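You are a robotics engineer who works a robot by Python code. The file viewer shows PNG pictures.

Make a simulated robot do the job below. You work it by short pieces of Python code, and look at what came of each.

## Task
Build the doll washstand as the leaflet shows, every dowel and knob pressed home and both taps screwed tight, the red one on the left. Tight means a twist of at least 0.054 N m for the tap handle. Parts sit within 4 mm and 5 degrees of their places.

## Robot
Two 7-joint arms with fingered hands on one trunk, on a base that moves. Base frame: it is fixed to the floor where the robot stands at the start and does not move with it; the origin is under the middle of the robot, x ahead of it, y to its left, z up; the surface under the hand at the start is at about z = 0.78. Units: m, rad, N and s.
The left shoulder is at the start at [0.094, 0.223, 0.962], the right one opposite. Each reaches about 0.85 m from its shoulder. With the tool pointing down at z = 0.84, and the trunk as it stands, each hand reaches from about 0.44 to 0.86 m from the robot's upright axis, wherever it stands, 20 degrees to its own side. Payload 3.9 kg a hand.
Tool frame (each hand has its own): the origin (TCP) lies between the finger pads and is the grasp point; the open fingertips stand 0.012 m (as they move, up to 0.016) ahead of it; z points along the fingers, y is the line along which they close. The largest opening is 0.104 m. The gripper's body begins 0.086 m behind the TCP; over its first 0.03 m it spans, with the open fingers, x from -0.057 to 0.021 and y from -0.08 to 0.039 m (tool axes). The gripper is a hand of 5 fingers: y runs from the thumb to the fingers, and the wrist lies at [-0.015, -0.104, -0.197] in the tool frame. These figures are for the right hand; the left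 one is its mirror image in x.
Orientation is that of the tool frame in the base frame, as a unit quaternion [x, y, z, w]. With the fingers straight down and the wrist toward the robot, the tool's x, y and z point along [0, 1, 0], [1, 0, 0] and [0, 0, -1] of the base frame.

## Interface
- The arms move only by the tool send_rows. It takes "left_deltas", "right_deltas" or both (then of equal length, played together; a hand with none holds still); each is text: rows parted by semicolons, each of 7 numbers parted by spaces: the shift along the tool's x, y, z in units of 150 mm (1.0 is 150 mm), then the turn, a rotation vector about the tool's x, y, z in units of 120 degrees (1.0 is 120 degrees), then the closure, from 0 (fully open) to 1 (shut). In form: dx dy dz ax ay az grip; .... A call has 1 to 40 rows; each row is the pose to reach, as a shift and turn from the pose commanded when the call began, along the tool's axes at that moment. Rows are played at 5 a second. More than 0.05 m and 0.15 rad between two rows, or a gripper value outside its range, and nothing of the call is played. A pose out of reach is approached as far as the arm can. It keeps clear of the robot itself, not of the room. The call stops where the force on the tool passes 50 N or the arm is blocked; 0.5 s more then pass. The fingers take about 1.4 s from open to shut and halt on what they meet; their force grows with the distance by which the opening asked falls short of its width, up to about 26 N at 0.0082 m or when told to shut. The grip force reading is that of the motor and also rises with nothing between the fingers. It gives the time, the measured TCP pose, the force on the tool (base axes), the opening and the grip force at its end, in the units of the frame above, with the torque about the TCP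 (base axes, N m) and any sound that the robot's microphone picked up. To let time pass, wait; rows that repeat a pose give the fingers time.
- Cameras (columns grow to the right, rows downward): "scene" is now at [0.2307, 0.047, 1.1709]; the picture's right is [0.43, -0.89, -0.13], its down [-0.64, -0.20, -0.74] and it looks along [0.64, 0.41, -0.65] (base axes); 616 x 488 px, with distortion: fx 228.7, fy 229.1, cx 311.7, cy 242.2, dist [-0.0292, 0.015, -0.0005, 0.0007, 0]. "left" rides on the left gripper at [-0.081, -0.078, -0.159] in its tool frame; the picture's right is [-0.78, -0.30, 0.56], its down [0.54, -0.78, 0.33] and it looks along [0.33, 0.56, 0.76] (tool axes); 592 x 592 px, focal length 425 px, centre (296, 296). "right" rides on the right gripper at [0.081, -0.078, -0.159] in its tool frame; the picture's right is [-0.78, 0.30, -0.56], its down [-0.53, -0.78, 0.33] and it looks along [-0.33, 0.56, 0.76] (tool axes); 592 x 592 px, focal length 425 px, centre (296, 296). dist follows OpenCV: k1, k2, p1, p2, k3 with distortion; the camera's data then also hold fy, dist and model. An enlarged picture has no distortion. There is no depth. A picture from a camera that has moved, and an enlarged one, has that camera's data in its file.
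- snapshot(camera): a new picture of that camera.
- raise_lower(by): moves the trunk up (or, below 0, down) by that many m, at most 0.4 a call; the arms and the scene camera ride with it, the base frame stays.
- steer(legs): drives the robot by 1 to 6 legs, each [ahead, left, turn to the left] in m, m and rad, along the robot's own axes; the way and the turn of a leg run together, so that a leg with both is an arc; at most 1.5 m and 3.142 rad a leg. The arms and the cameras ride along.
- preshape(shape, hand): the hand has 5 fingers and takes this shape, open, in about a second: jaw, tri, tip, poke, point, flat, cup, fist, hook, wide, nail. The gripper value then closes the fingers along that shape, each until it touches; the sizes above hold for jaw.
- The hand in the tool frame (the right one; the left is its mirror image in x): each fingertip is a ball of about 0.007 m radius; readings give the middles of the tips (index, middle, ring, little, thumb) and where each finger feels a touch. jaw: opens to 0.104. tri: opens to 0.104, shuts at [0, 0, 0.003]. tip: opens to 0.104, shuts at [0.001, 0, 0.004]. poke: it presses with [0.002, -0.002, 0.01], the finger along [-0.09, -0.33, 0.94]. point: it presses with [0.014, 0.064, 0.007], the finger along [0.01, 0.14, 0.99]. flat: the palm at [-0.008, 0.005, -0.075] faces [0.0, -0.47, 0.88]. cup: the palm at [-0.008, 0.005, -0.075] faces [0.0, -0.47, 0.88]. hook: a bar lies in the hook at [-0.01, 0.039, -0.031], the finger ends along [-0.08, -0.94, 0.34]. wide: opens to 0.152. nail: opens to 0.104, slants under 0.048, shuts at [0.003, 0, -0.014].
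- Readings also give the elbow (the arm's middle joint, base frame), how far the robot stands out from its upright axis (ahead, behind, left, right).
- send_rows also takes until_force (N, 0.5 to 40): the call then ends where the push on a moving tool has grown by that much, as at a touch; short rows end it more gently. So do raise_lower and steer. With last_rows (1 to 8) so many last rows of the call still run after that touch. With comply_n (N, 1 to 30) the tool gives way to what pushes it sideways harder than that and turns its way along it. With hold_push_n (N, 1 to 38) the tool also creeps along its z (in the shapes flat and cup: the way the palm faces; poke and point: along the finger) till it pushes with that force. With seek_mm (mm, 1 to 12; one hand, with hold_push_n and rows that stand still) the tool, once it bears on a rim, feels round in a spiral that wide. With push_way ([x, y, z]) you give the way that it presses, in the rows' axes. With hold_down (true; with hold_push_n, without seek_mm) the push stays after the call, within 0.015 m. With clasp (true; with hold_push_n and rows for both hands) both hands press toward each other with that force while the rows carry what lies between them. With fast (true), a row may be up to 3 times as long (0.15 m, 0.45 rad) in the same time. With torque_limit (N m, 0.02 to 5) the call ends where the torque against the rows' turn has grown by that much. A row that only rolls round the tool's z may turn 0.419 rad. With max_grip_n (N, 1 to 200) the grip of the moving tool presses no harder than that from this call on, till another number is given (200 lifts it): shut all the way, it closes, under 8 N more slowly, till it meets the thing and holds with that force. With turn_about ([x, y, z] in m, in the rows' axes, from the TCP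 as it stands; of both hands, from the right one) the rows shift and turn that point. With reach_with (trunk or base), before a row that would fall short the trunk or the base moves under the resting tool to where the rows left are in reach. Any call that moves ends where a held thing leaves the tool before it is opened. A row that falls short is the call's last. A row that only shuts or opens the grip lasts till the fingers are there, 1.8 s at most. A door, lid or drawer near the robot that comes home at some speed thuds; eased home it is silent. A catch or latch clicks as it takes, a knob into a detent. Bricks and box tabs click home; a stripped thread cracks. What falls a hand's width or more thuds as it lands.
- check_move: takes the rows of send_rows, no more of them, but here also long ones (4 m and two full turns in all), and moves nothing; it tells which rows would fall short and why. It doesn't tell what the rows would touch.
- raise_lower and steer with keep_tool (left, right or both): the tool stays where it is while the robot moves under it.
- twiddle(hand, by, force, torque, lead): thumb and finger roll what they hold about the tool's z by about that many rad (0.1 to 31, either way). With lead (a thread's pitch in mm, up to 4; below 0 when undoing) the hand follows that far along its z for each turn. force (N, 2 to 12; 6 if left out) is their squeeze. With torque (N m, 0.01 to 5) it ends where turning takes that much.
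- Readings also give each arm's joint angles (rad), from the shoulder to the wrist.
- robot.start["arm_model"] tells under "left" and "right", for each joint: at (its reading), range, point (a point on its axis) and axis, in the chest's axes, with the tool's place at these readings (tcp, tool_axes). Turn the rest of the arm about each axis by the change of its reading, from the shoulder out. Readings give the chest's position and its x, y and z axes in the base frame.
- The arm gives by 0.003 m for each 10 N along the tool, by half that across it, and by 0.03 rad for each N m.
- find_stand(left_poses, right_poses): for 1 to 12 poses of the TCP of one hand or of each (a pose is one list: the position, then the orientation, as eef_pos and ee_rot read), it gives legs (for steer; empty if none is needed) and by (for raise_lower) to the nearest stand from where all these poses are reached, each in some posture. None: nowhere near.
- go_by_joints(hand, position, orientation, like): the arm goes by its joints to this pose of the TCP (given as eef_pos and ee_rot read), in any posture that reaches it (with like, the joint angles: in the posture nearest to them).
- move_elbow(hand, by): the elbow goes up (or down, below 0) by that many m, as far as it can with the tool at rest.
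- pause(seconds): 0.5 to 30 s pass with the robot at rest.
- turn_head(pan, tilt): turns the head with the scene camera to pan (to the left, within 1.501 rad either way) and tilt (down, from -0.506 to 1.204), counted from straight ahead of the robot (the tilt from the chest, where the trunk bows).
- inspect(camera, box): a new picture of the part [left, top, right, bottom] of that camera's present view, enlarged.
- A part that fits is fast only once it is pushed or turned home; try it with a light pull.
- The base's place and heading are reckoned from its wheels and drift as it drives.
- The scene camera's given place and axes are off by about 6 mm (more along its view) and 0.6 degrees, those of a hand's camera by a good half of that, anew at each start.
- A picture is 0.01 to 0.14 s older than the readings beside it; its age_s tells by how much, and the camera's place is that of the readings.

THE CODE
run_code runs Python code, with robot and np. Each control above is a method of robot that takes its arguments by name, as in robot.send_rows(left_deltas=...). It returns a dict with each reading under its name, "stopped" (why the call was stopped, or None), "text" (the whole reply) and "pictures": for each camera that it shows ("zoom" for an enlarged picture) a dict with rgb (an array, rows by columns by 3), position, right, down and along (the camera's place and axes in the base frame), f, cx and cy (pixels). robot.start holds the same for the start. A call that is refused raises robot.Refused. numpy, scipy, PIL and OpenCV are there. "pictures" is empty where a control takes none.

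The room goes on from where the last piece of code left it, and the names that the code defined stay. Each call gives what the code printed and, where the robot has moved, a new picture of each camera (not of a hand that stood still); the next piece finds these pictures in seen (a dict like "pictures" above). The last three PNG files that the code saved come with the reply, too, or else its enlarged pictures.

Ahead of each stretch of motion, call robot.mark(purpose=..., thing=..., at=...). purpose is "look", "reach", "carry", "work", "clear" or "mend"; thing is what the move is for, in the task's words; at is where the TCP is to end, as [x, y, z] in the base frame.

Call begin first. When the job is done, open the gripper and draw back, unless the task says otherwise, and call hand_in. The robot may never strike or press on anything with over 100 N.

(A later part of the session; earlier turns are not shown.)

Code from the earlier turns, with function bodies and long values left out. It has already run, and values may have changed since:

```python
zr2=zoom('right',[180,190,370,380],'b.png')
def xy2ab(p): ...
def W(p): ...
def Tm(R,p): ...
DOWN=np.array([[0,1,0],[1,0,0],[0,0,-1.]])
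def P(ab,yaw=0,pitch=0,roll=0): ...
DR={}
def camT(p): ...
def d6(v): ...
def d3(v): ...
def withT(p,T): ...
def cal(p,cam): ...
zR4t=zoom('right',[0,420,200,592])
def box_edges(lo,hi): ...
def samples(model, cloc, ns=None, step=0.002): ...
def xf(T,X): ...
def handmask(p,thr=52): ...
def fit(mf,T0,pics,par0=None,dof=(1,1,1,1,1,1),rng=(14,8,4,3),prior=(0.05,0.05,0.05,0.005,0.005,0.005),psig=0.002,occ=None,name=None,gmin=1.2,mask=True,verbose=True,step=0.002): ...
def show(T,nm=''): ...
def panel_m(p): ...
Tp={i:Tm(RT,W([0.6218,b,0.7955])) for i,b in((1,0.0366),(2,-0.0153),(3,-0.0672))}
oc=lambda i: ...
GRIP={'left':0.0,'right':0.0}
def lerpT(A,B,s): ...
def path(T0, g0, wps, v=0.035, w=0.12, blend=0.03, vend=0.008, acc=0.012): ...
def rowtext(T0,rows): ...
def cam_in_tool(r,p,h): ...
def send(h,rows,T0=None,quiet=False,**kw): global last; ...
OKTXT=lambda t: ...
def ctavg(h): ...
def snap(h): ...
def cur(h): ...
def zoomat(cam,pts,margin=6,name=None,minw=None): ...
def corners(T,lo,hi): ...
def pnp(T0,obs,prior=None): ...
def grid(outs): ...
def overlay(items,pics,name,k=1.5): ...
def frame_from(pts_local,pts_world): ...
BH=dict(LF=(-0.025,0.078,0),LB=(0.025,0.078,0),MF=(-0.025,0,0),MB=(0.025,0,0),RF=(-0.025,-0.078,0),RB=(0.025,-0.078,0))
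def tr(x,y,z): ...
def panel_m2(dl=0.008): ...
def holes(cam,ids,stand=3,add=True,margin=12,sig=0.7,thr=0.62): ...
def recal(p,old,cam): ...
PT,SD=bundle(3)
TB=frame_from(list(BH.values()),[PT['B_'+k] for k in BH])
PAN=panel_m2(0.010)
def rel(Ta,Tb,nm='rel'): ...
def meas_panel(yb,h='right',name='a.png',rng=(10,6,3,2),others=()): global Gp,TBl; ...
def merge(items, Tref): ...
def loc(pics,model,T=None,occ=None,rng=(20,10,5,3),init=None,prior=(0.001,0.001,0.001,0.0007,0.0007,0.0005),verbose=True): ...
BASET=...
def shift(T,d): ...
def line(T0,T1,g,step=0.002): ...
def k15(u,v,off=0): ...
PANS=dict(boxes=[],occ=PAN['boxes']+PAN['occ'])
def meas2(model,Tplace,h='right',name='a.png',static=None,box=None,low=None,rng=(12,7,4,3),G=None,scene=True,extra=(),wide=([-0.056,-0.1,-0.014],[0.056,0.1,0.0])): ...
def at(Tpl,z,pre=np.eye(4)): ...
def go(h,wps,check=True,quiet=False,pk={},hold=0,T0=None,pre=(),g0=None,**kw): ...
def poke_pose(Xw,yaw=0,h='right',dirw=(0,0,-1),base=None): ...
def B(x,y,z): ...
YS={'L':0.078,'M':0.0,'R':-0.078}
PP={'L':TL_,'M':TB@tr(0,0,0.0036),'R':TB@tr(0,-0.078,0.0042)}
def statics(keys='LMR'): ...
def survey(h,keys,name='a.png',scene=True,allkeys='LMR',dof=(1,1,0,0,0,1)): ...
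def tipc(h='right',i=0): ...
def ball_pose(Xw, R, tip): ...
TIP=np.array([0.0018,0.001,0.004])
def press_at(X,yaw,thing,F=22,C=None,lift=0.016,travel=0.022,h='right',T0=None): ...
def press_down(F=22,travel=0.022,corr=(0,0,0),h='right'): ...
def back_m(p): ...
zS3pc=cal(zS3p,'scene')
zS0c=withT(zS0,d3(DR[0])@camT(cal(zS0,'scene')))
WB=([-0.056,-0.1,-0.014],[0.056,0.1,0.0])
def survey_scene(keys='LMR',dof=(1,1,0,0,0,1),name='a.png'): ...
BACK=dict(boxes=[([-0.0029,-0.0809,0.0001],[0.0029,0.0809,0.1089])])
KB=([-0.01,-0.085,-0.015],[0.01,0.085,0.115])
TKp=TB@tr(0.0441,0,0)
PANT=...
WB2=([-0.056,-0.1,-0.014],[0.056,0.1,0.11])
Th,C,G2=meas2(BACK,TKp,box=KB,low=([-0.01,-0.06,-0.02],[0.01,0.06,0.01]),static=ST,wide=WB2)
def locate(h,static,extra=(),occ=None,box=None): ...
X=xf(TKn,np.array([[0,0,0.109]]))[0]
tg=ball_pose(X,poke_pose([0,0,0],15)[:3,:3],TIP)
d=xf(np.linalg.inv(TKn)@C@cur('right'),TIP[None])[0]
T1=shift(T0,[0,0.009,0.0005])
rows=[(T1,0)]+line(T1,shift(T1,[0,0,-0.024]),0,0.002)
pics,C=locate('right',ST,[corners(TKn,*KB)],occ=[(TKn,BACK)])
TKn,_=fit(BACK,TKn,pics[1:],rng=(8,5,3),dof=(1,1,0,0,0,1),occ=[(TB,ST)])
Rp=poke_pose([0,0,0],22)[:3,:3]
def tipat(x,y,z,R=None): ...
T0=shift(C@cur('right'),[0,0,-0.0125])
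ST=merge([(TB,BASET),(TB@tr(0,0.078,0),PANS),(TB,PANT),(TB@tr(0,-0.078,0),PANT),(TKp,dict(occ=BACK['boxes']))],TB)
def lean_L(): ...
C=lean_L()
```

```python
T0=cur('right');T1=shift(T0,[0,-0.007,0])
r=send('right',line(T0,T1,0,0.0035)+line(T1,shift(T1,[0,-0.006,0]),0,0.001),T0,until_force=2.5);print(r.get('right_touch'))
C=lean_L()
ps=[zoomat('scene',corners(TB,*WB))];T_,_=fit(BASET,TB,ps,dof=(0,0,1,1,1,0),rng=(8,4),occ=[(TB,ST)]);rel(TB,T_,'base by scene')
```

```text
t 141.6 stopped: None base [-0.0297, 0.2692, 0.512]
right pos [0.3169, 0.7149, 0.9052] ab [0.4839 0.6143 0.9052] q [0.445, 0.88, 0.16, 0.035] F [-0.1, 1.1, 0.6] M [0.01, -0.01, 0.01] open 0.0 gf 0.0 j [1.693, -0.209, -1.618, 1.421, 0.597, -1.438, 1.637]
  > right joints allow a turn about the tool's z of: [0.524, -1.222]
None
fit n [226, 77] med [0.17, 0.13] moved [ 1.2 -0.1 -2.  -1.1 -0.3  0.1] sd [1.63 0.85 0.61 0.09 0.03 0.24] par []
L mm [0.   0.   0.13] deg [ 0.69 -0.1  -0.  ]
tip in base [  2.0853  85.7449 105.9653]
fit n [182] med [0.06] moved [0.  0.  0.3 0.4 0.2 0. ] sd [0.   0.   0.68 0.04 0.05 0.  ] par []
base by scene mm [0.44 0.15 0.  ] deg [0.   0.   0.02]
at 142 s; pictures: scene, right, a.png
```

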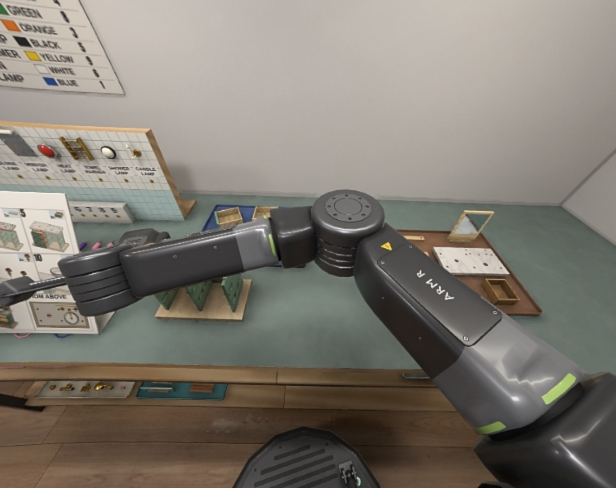

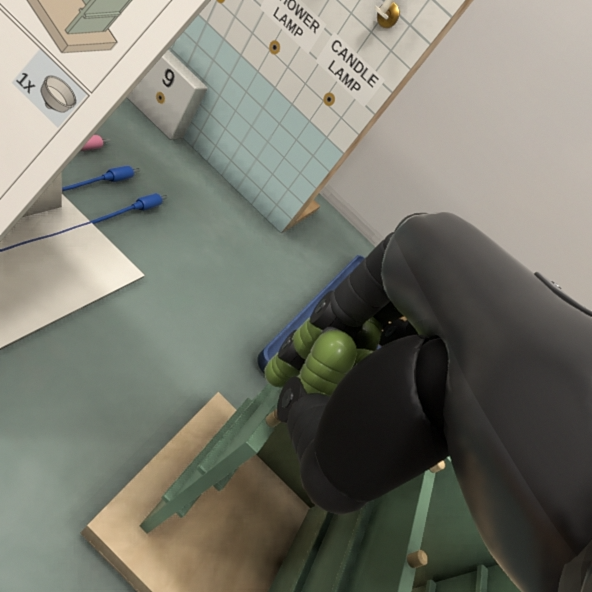

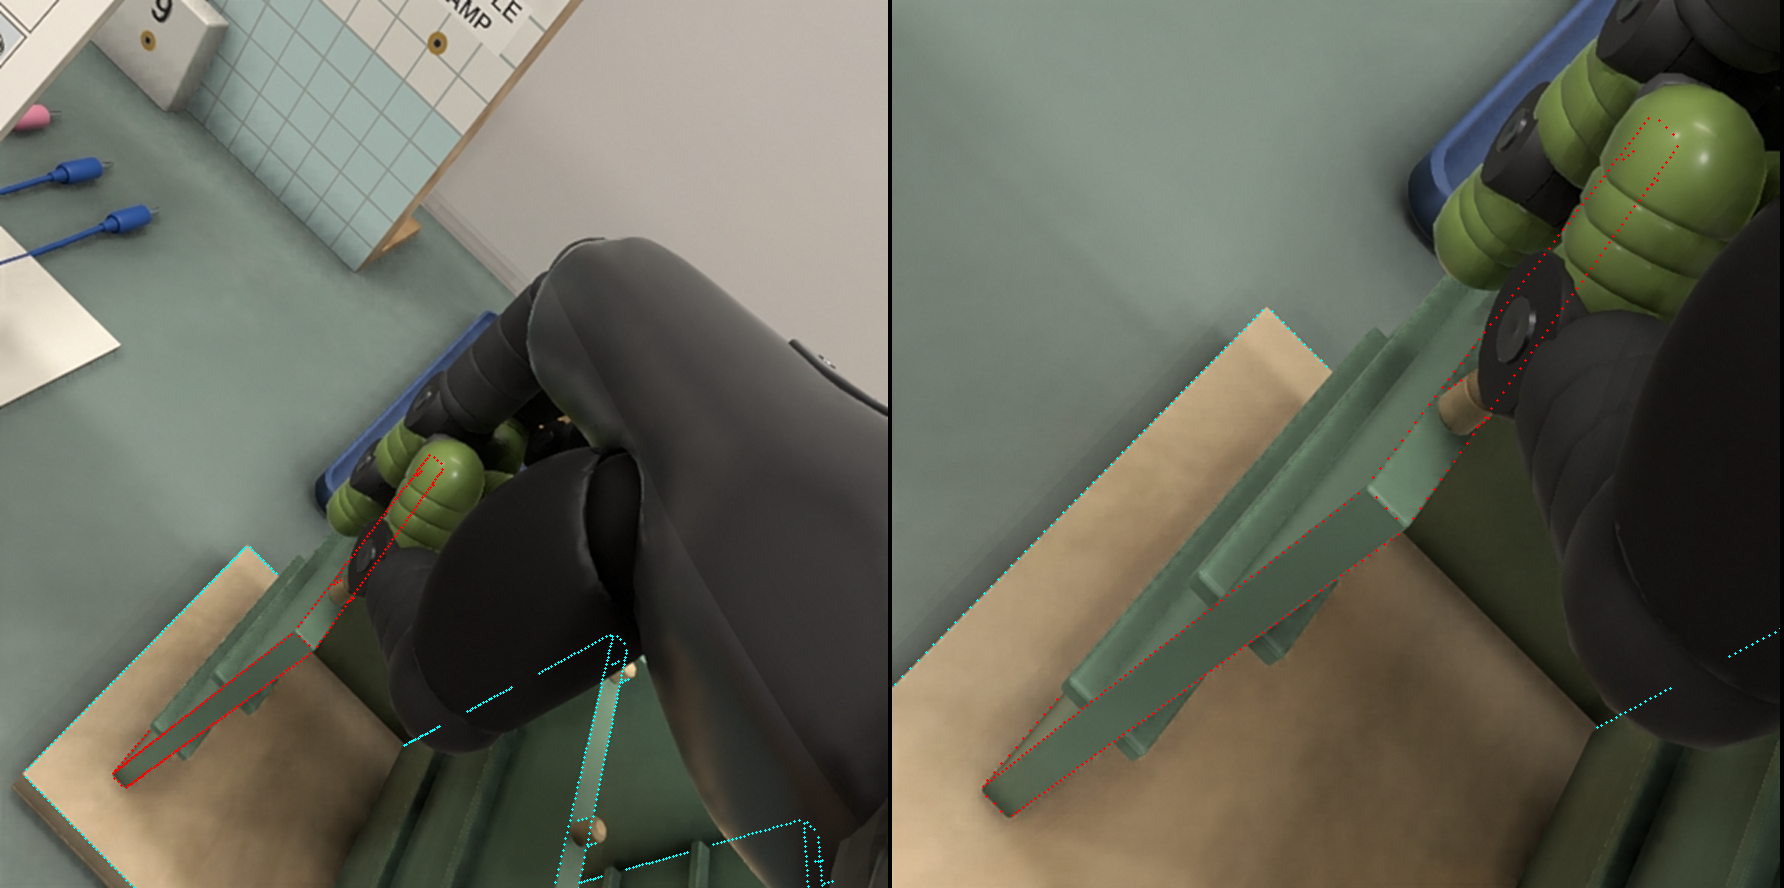

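```python
TH_=dict(LF=(-0.025,0.078),LB=(0.025,0.078),MF=(-0.025,0),MB=(0.025,0),RF=(-0.025,-0.078),RB=(0.025,-0.078),tapL=(0.028,-0.014),tapR=(0.028,-0.064),spout=(0.025,-0.039),mirL=(0.044,-0.009),mirR=(0.044,-0.069),cup=(-0.002,0.042),basin=(-0.013,-0.039))
def top_m(p):
    f,bk,w,t,rs,rc,rb=p
    return dict(boxes=[([-f,-w,-t],[bk,w,0])],circles=[((x,y,0),(0,0,1),rc if k=='cup' else rb if k=='basin' else rs) for k,(x,y) in TH_.items()])
TTop=frame_from([BH[k] for k in 'LF LB MF MB RF RB'.split()],[PT['T_'+k] for k in 'LF LB MF MB RF RB'.split()]);show(TTop)
zr2c=withT(zr2,d3(DR[0])@camT(cal(zr2,'right')))
TTop,pt_=fit(top_m,TTop,[zr2c,zS0c,cal(zR4t,'right'),zS3pc],[0.046,0.051,0.09,0.01,0.0027,0.0045,0.005],occ=[(Tp[j],PAN) for j in Tp],dof=(0,0,1,1,1,1),rng=(10,6,3),step=0.001);show(TTop)
g=xy2ab(xf(TTop,np.array([[(pt_[1]-pt_[0])/2,0.008,-0.001]]))[0]);print(g)
robot.mark(purpose='reach',thing='top slab',at=list(map(float,W(g))))
T0=C@cur('right')
r=go('right',[(shift(T0,[0,0.005,0.004]),0,0.008),(shift(T0,[0,0.005,0.045]),0,0.02),(P([0.53,0.35,0.97],10,10),0),(P([g[0]-0.01,g[1]+0.08,0.93],0),0),(P([g[0],g[1],0.875],0),0)],T0=T0,pk=dict(v=0.042,blend=0.012))
last=robot.preshape(shape='jaw',hand='right');GRIP['right']=0
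def statics(keys='LMR'): return merge([(TB,BASET),(TKp,dict(occ=BACK['boxes']))]+[(TB@tr(0,YS[k],0),PANS) for k in keys],TB)
survey_scene()
SB=([-0.05,-0.095,-0.015],[0.055,0.095,0.005])
z1=zoomat('right',corners(TTop,*SB));z2=zoomat('scene',corners(TTop,*SB))
overlay([(TTop,top_m(pt_))],[z1,z2],'b.png')
```

```text
ab [ 0.6187 -0.1887  0.8026] rpy [ 0.    0.   -0.19]
fit n [954, 1074, 381, 543] med [0.16, 0.34, 0.19, 0.4] moved [ 0.   0.   0.   0.2  0.3 -0.1] sd [0.   0.   0.29 0.06 0.04 0.06] par [46.14 52.16 89.89  9.81  2.68  5.24  5.75]
 ab [ 0.6189 -0.1884  0.8026] rpy [ 0.    0.   -0.19]
[ 0.6219 -0.1804  0.8016]
t 147.6 stopped: None base [-0.0297, 0.2692, 0.512]
right pos [0.6461, -0.0209, 0.8717] ab [ 0.6208 -0.1801  0.8717] q [0.612, 0.791, 0.003, -0.002] F [0.0, 0.1, 0.5] M [-0.01, -0.02, 0.0] open 0.0 gf 0.0 j [1.511, 1.651, -1.417, 1.646, 1.395, -0.906, 0.326]
  > right joints allow a turn about the tool's z of: [2.967, -1.92]
   rows 25 err mm [-1.8  0.4 -3.9] mrad [-0.  6. -3.]
fit n [242, 90, 159, 177] med [0.08, 0.13, 0.14, 0.07] moved [-0.6 -1.9  0.2  0.2  0.   0.3] sd [1.16 1.51 0.59 0.14 0.12 0.24] par []
L mm [ 0.  0. -0.] deg [0.97 0.01 0.  ]
M mm [ 0.    0.   -0.26] deg [0.04 0.04 0.  ]
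R mm [ 0.    0.   -0.33] deg [-0.03  0.03 -0.  ]
at 153 s; pictures: scene, right, a.png, b.png
```

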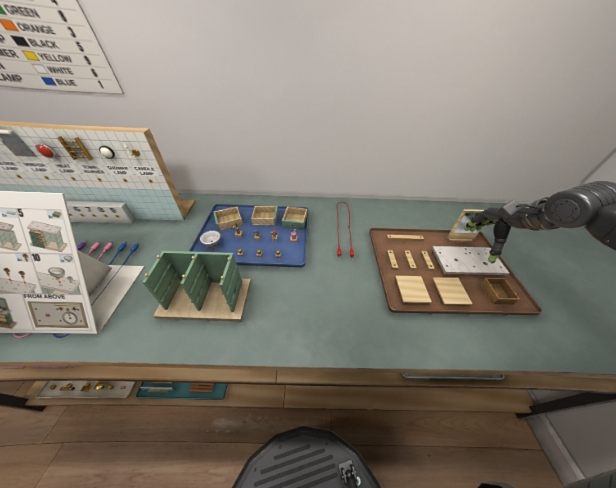

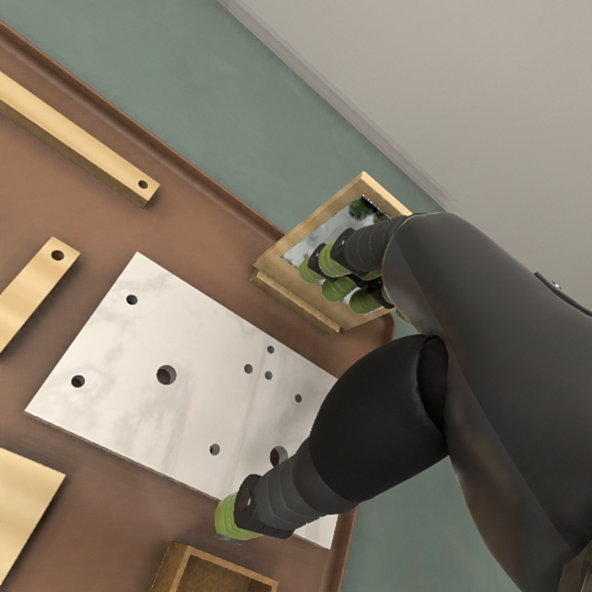

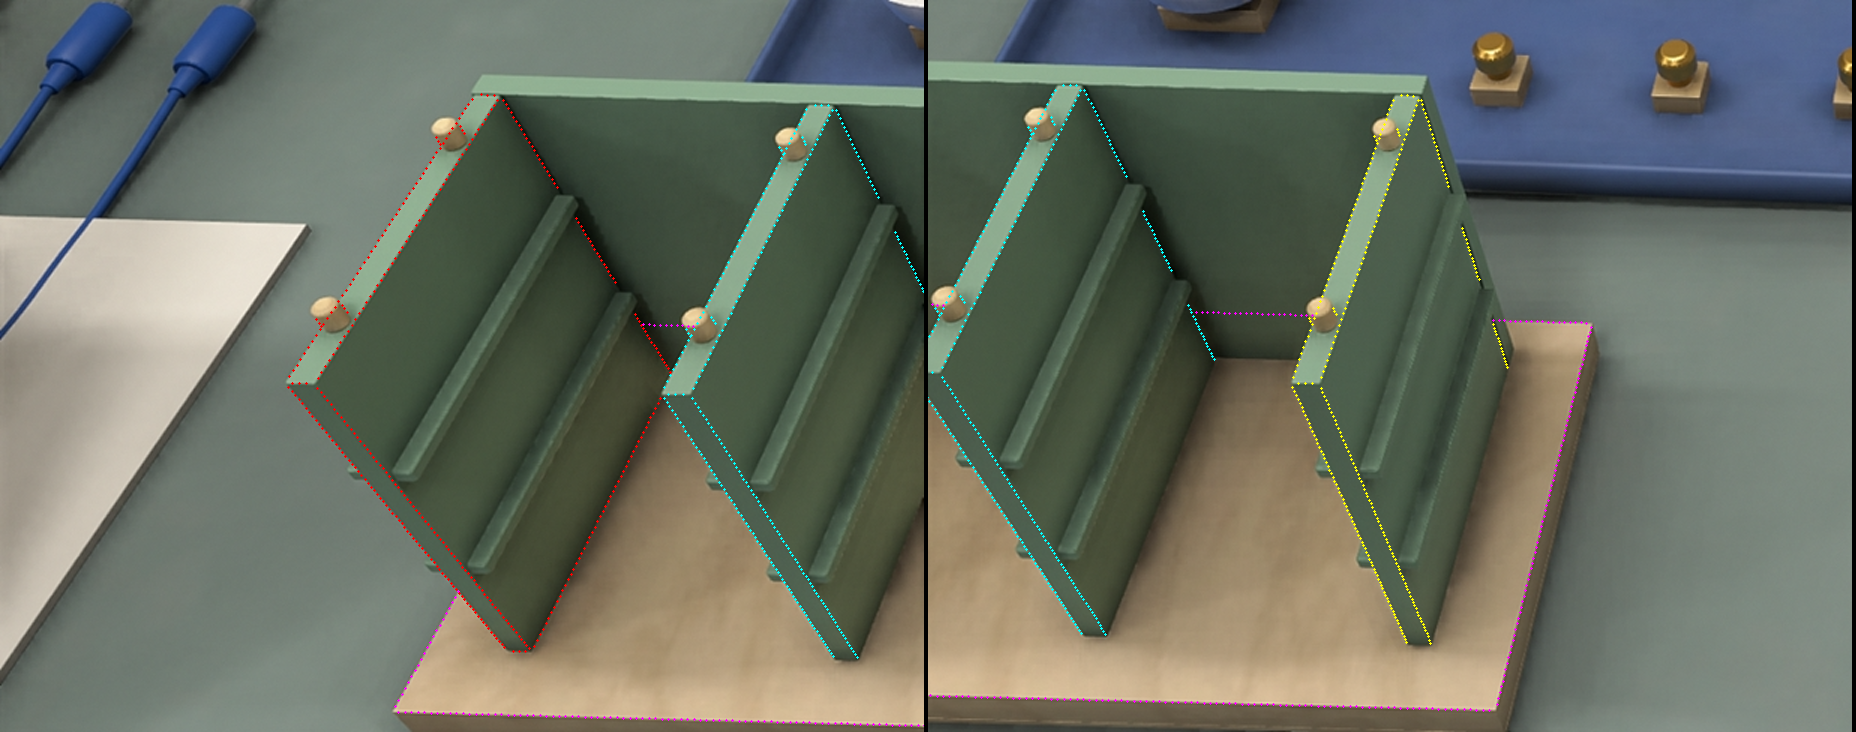

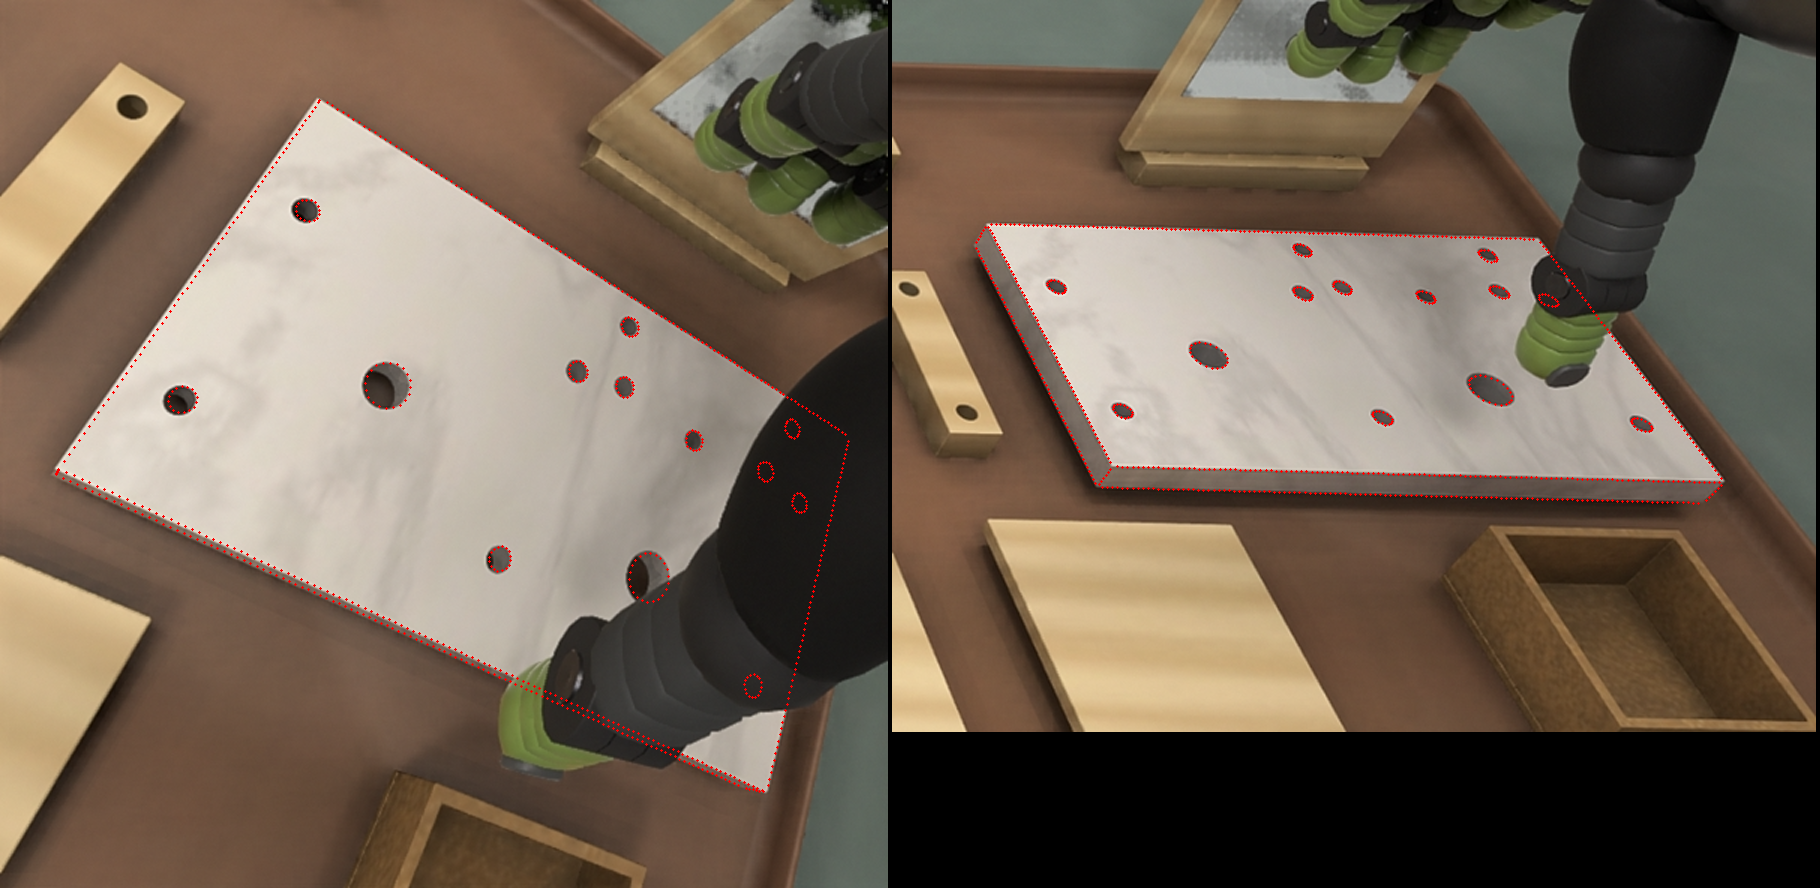

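```python
pt_=[0.046,0.052,0.09,0.01,0.0027,0.0052,0.0057];TOP=top_m(pt_)
Tl,_=fit(TOP,TTop,[z1],rng=(10,6,3),step=0.001,dof=(0,0,1,1,1,1));show(Tl)
GT=Tm(DOWN,[0.003,0.007,0.0])   # tool in the slab's frame, z set below
print(last['right_fingertips'])
tg=Tl@tr(0,0,0.016)@GT
r=go('right',[(tg,0,0.02)])
z1=zoomat('right',corners(TTop,*SB))
Tl,_=fit(TOP,TTop,[z1],rng=(14,8,4,3),step=0.001,dof=(0,0,1,1,1,1));show(Tl)
print('tips in slab\n',xf(np.linalg.inv(Tl)@cur('right'),np.array(r['right_fingertips']))*1000)
z2=zoomat('scene',corners(TTop,[-0.08,-0.05,-0.015],[0.08,0.05,0.05]))
overlay([(Tl,TOP)],[z1,z2],'a.png')
```

```text
fit n [716] med [0.11] moved [ 0.   0.   2.1 -0.4  0.6  0.7] sd [0.   0.   0.34 0.03 0.03 0.08] par []
 ab [ 0.6185 -0.1877  0.8033] rpy [ 0.    0.   -0.06]
[[0.0062, 0.0579, 0.0029], [-0.0116, 0.0535, 0.0036], [-0.0274, 0.0524, 0.0014], [-0.0439, 0.0481, -0.0148], [-0.0005, -0.0557, 0.0031]]
t 156.7 stopped: None base [-0.0297, 0.2692, 0.512]
right pos [0.6495, -0.021, 0.819] ab [ 0.6241 -0.181   0.819 ] q [0.612, 0.79, -0.001, 0.001] F [0.6, 0.3, 0.6] M [0.02, -0.01, -0.04] open 0.0945 gf 0.0 j [1.421, 1.625, -1.489, 1.618, 1.351, -0.752, 0.37]
  > right joints allow a turn about the tool's z of: [2.967, -1.745]
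   rows 4 err mm [ 3.1  0.2 -0.2] mrad [-1. -2. -3.]
fit n [714] med [0.14] moved [0.  0.  0.6 1.4 1.5 0.9] sd [0.   0.   0.29 0.02 0.03 0.06] par []
 ab [ 0.6203 -0.1869  0.8035] rpy [ 0.    0.   -0.15]
tips in slab
 [[ 63.1199  12.733   14.009 ]
 [ 62.7879  -4.3715  12.3408]
 [ 65.0467 -20.5571  15.474 ]
 [ 61.0856 -36.436   34.7993]
 [-54.2598   6.9815  14.7828]]
at 159 s; pictures: scene, right, a.png
```

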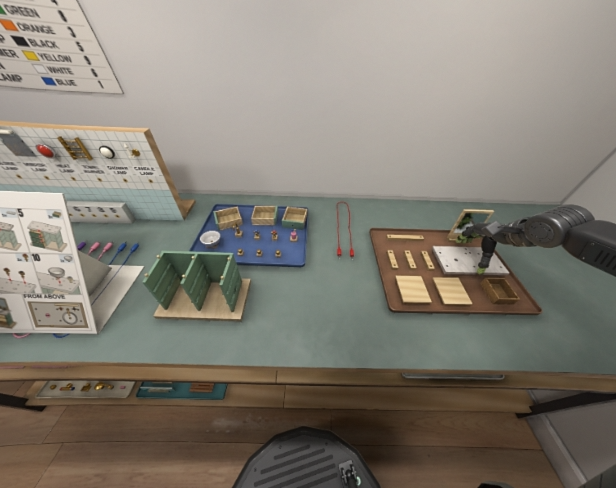

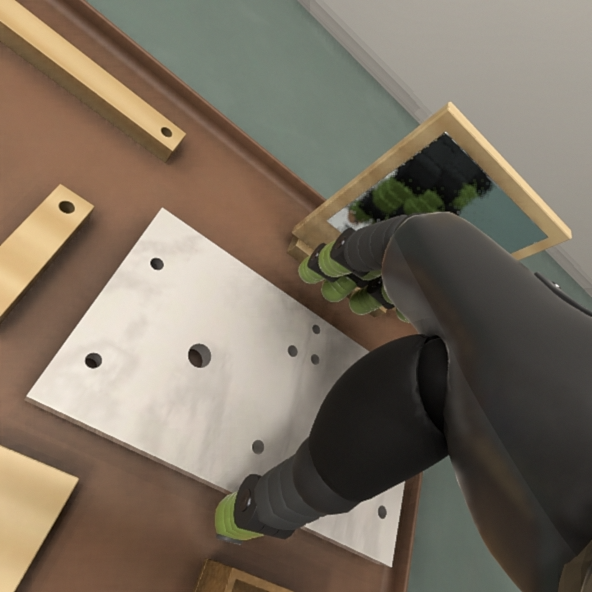

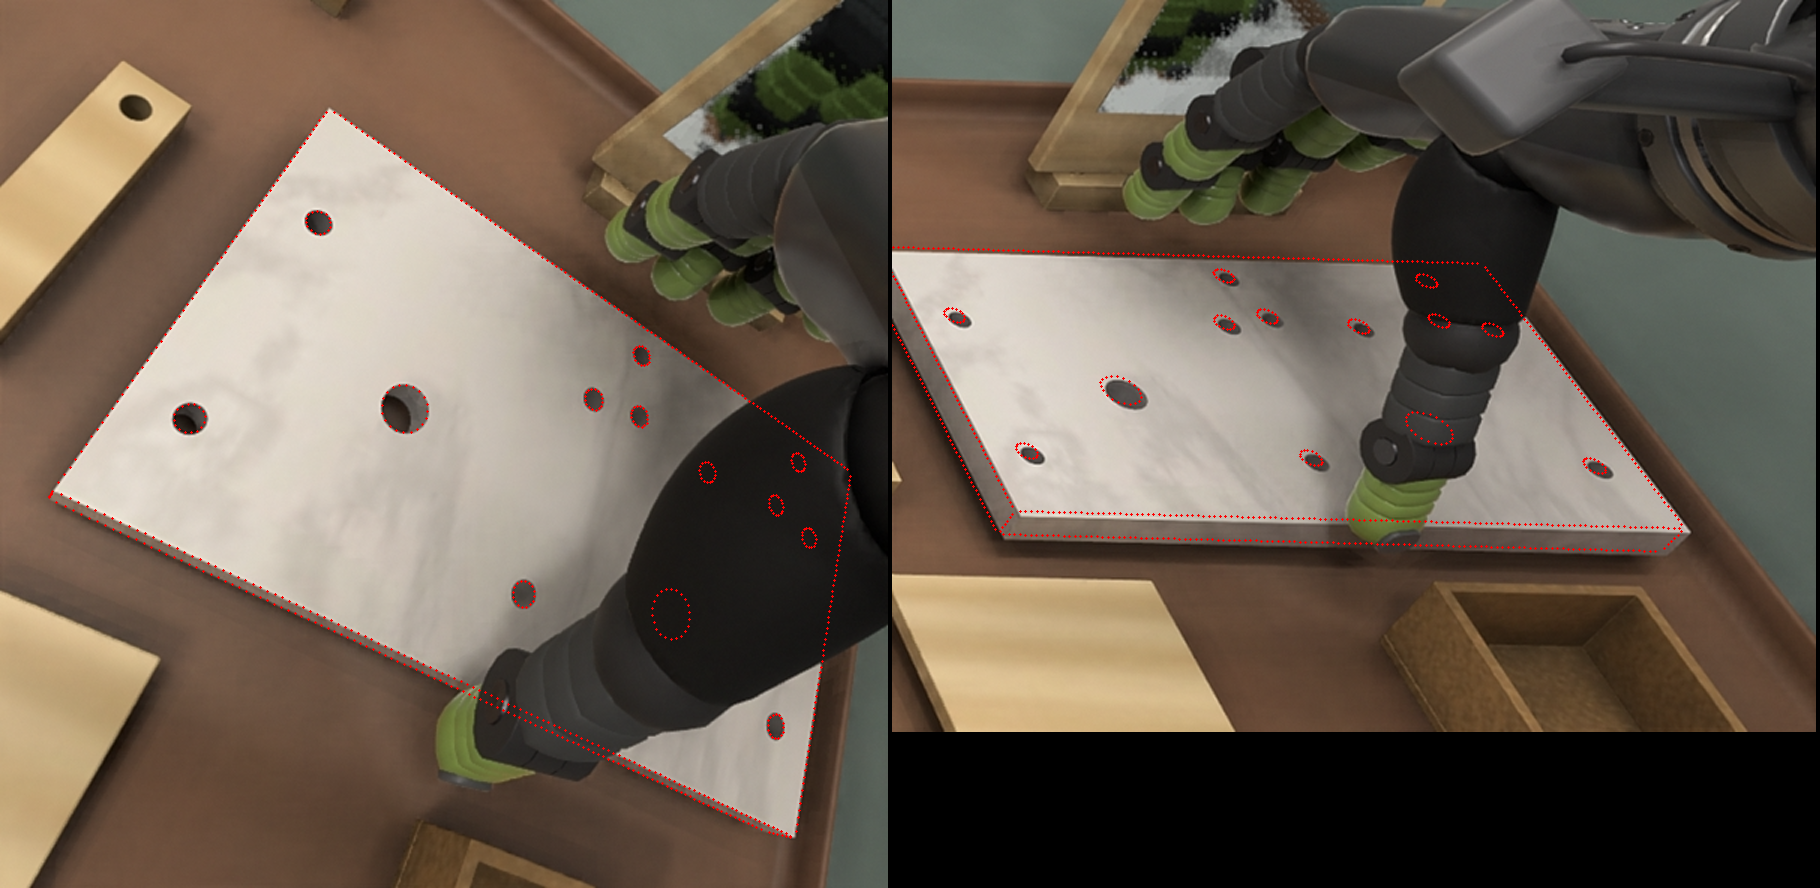

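```python
T0=cur('right');T1=shift(T0,[-0.0014,0,-0.004]);T2=shift(T1,[0,0,-0.0155])
r=send('right',[(T1,0)]+line(T1,T2,0,0.004),T0,until_force=4)
print(r['right_fingertips'])
if r['stopped'] is None:
    T0=cur('right');r=send('right',[(T0,0.2),(T0,1.0)],T0,max_grip_n=18);print(r['right_fingertips'])
z1=zoomat('right',corners(TTop,*SB))
Tl,_=fit(TOP,TTop,[z1],rng=(14,8,4,3),step=0.001);show(Tl)
print('tips in slab\n',xf(np.linalg.inv(Tl)@cur('right'),np.array(r['right_fingertips']))*1000)
```

```text
t 162.8 stopped: None base [-0.0297, 0.2692, 0.512]
right pos [0.6474, -0.0214, 0.7994] ab [ 0.622  -0.1809  0.7994] q [0.613, 0.79, -0.001, 0.001] F [0.6, 1.0, 0.6] M [-0.02, 0.0, -0.01] open 0.0945 gf 0.1 j [1.386, 1.616, -1.515, 1.614, 1.33, -0.695, 0.396]
  > right joints allow a turn about the tool's z of: [2.967, -1.745]
[[0.0062, 0.0591, 0.0019], [-0.0109, 0.0587, 0.0036], [-0.0271, 0.0609, 0.0005], [-0.043, 0.0569, -0.0188], [0.0009, -0.0583, 0.001]]
t 164.6 stopped: None base [-0.0297, 0.2692, 0.512]
right pos [0.647, -0.0219, 0.8008] ab [ 0.6215 -0.1813  0.8008] q [0.612, 0.79, -0.002, 0.0] F [-3.2, -0.5, 1.0] M [0.02, 0.01, 0.05] open 0.0938 gf 17.6 j [1.388, 1.616, -1.515, 1.613, 1.333, -0.696, 0.391]
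  > left_mean force: [0.11, -0.15, 0.29]
  > right_mean force: [-0.18, -0.13, 0.88]
  > right_touch: [[0.0057, 0.0501, -0.0017], [-0.011, 0.0508, 0.0061], [-0.0278, 0.0493, 0.0005], -, [0.0003, -0.0473, -0.0018]]
  > right joints allow a turn about the tool's z of: [2.967, -1.745]
[[0.0061, 0.0546, 0.0042], [-0.0115, 0.0544, 0.0051], [-0.0283, 0.0551, 0.0004], [-0.0428, 0.0487, -0.0142], [-0.0005, -0.0534, 0.0019]]
fit n [714] med [0.11] moved [-0.3 -3.3 -0.  -0.9  0.9  1.3] sd [1.34 1.75 0.39 0.03 0.03 0.08] par []
 ab [ 0.618  -0.1875  0.8039] rpy [-0.02 -0.19 -0.19]
tips in slab
 [[ 56.5535  13.2493  -7.4245]
 [ 56.4582  -4.3525  -8.3055]
 [ 57.275  -21.1429  -3.59  ]
 [ 51.0078 -35.6661  11.0445]
 [-51.3967   5.993   -4.79  ]]
at 165 s; pictures: scene, right, 563_zoom.png
```

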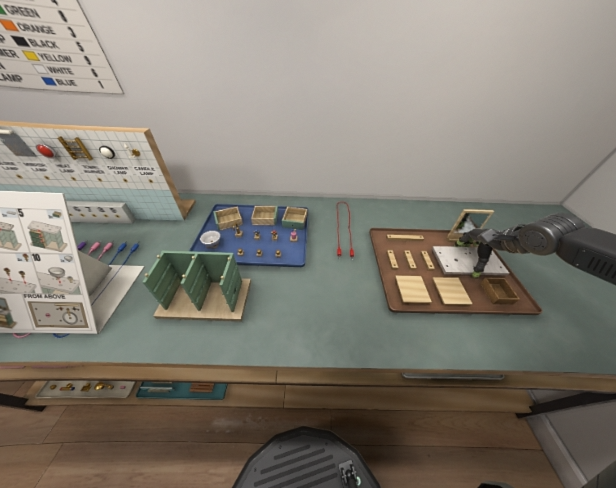

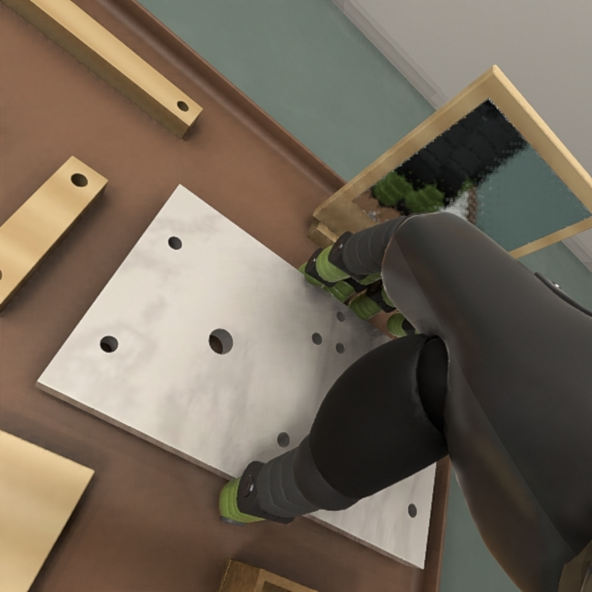

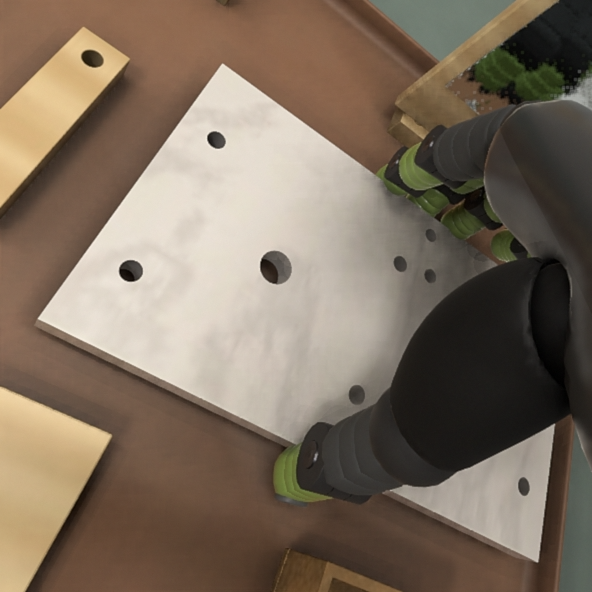

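```python
Gp=np.linalg.inv(cur('right'))@Tl
TTp=TB@tr(0,0,0.12)
robot.mark(purpose='carry',thing='top slab',at=list(map(float,(TTp@np.linalg.inv(Gp))[:3,3])))
T0=cur('right');r=go('right',[(shift(T0,[-0.002,0,0.016]),1,0.007),(shift(T0,[-0.012,0.005,0.05]),1,0.015)]);print(r['right_fingertips'])
Tg=cur('right')@Gp
z1=zoomat('right',corners(Tg,*SB),margin=10)
Th,_=fit(TOP,Tg,[z1],rng=(20,12,6,3),step=0.001);rel(Tg,Th);Gp=np.linalg.inv(cur('right'))@Th
overlay([(Th,TOP)],[z1],'a.png')
```

```text
t 166.8 stopped: None base [-0.0297, 0.2692, 0.512]
right pos [0.6364, -0.0193, 0.8493] ab [ 0.6118 -0.1761  0.8493] q [0.613, 0.79, -0.001, -0.001] F [0.8, 0.1, -5.1] M [0.05, 0.0, -0.03] open 0.0947 gf 18.1 j [1.435, 1.677, -1.417, 1.695, 1.358, -0.841, 0.379]
  > right_touch: [[0.0057, 0.0497, -0.0016], [-0.0109, 0.0503, 0.0057], [-0.0267, 0.0499, -0.0001], -, [0.0, -0.0474, -0.001]]
  > right joints allow a turn about the tool's z of: [3.142, -2.094]
   rows 5 err mm [ 2.5  0.2 -1.5] mrad [1. 0. 1.]
[[0.0061, 0.0546, 0.0042], [-0.0115, 0.0544, 0.0051], [-0.0264, 0.0549, 0.0002], [-0.0429, 0.0502, -0.0144], [-0.0001, -0.0534, 0.0033]]
fit n [830] med [0.08] moved [24.2 -3.8 -0.1  0.1 -0.1 -1. ] sd [1.21 1.62 0.36 0.03 0.02 0.08] par []
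rel mm [ 0.12 -0.1  -0.97] deg [ 1.38 -0.22 -0.01]
at 167 s; pictures: scene, right, a.png
```

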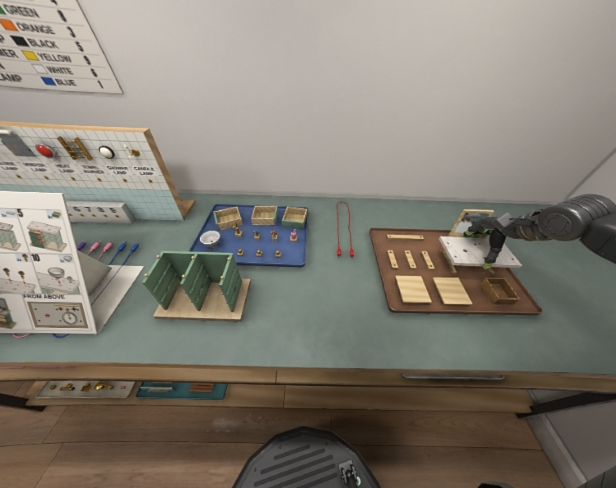

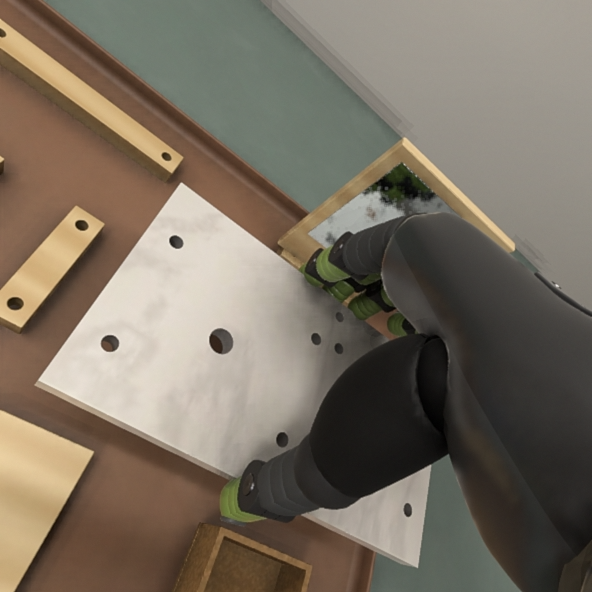

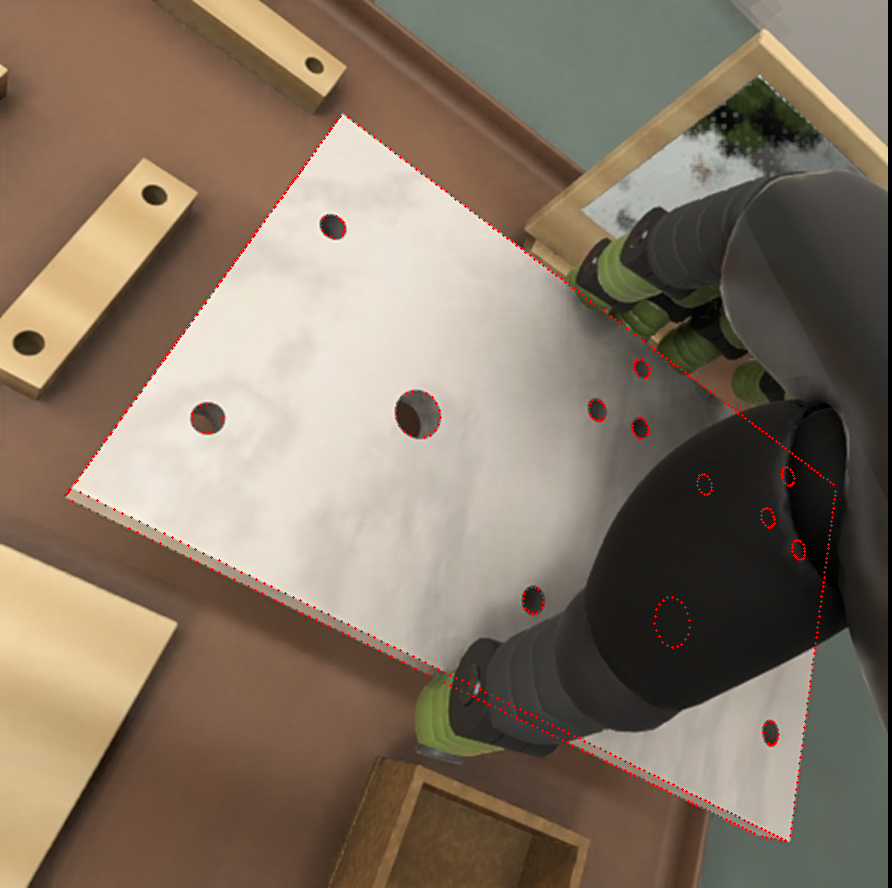

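```python
rollL=lambda deg:tr(0,0,-0.01)@d6([-np.radians(deg),0,0,0,0,0])@tr(0,0,0.01)
tgt=TTp@tr(0,-0.002,0.020)@rollL(1.4)@np.linalg.inv(Gp)
T0=cur('right')
r=go('right',[(shift(T0,[-0.05,0.10,0.07]),1),(shift(tgt,[0.015,-0.25,0.025]),1),(shift(tgt,[0,-0.02,0.018]),1,0.03),(tgt,1,0.012)],pk=dict(v=0.036,blend=0.015,acc=0.008));print(r['right_fingertips'])
PANF=dict(lines=[((-0.0399,s*0.0029,0.002),(-0.0399,s*0.0029,0.1099)) for s in(-1,1)],occ=PAN['boxes']+PAN['occ'])
ST=merge([(TB,BASET),(TB@tr(0,0.078,0),PANS),(TB,PANT),(TB@tr(0,-0.078,0),PANT),(TKp,dict(occ=BACK['boxes']))],TB)
Th,C,G2=meas2(TOP,TTp,box=SB,low=([-0.05,0.0,-0.03],[0.055,0.095,0.0]),static=ST,wide=WB2,rng=(20,12,7,4,3))
```

```text
t 173.5 stopped: None base [-0.0297, 0.2692, 0.512]
right pos [0.3415, 0.6412, 0.9357] ab [0.4895 0.5368 0.9357] q [0.616, 0.787, -0.017, 0.016] F [-1.2, -0.4, -4.9] M [0.04, 0.03, 0.02] open 0.0947 gf 18.1 j [1.899, -0.199, -1.602, 1.292, 1.147, -1.702, 1.703]
  > right_touch: [[0.0062, 0.0503, -0.001], [-0.0107, 0.05, 0.005], [-0.0278, 0.0497, 0.0014], -, [0.0012, -0.0474, -0.0011]]
  > right joints allow a turn about the tool's z of: [0.524, -2.618]
   rows 27 err mm [3.9 0.2 0.8] mrad [-1.  3.  5.]
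[[0.0061, 0.0546, 0.0042], [-0.0115, 0.0544, 0.0051], [-0.0281, 0.0534, 0.0007], [-0.0429, 0.0502, -0.0144], [0.0009, -0.0529, 0.0021]]
fit n [491, 487, 266] med [0.08, 0.12, 0.11] moved [-0.1 -2.3  0.5  0.1  0.6  0.2] sd [0.81 0.42 0.29 0.02 0.03 0.14] par []
fit n [807, 578] med [0.18, 0.21] moved [ 27.1  -3.5 -11.1  -0.3   0.7  -1.3] sd [0.9  1.24 0.27 0.02 0.02 0.06] par []
hand cam mm [ 3.88 -1.4  19.35] deg [ 0.34 -0.16 -0.93]
fit n [616, 393] med [0.26, 0.34] moved [-0.3 -0.7  0.5  0.7  0.4 -0.5] sd [0.61 1.03 0.56 0.13 0.11 0.23] par []
fit n [807, 579, 874] med [0.17, 0.28, 0.15] moved [ 1.8  0.8  0.3 -0.  -0.   0.1] sd [0.45 0.58 0.22 0.02 0.01 0.03] par []
both mm [ 3.85 -1.4  19.48] deg [ 0.44 -0.12 -0.91]
at 174 s; pictures: scene, right, a.png
```

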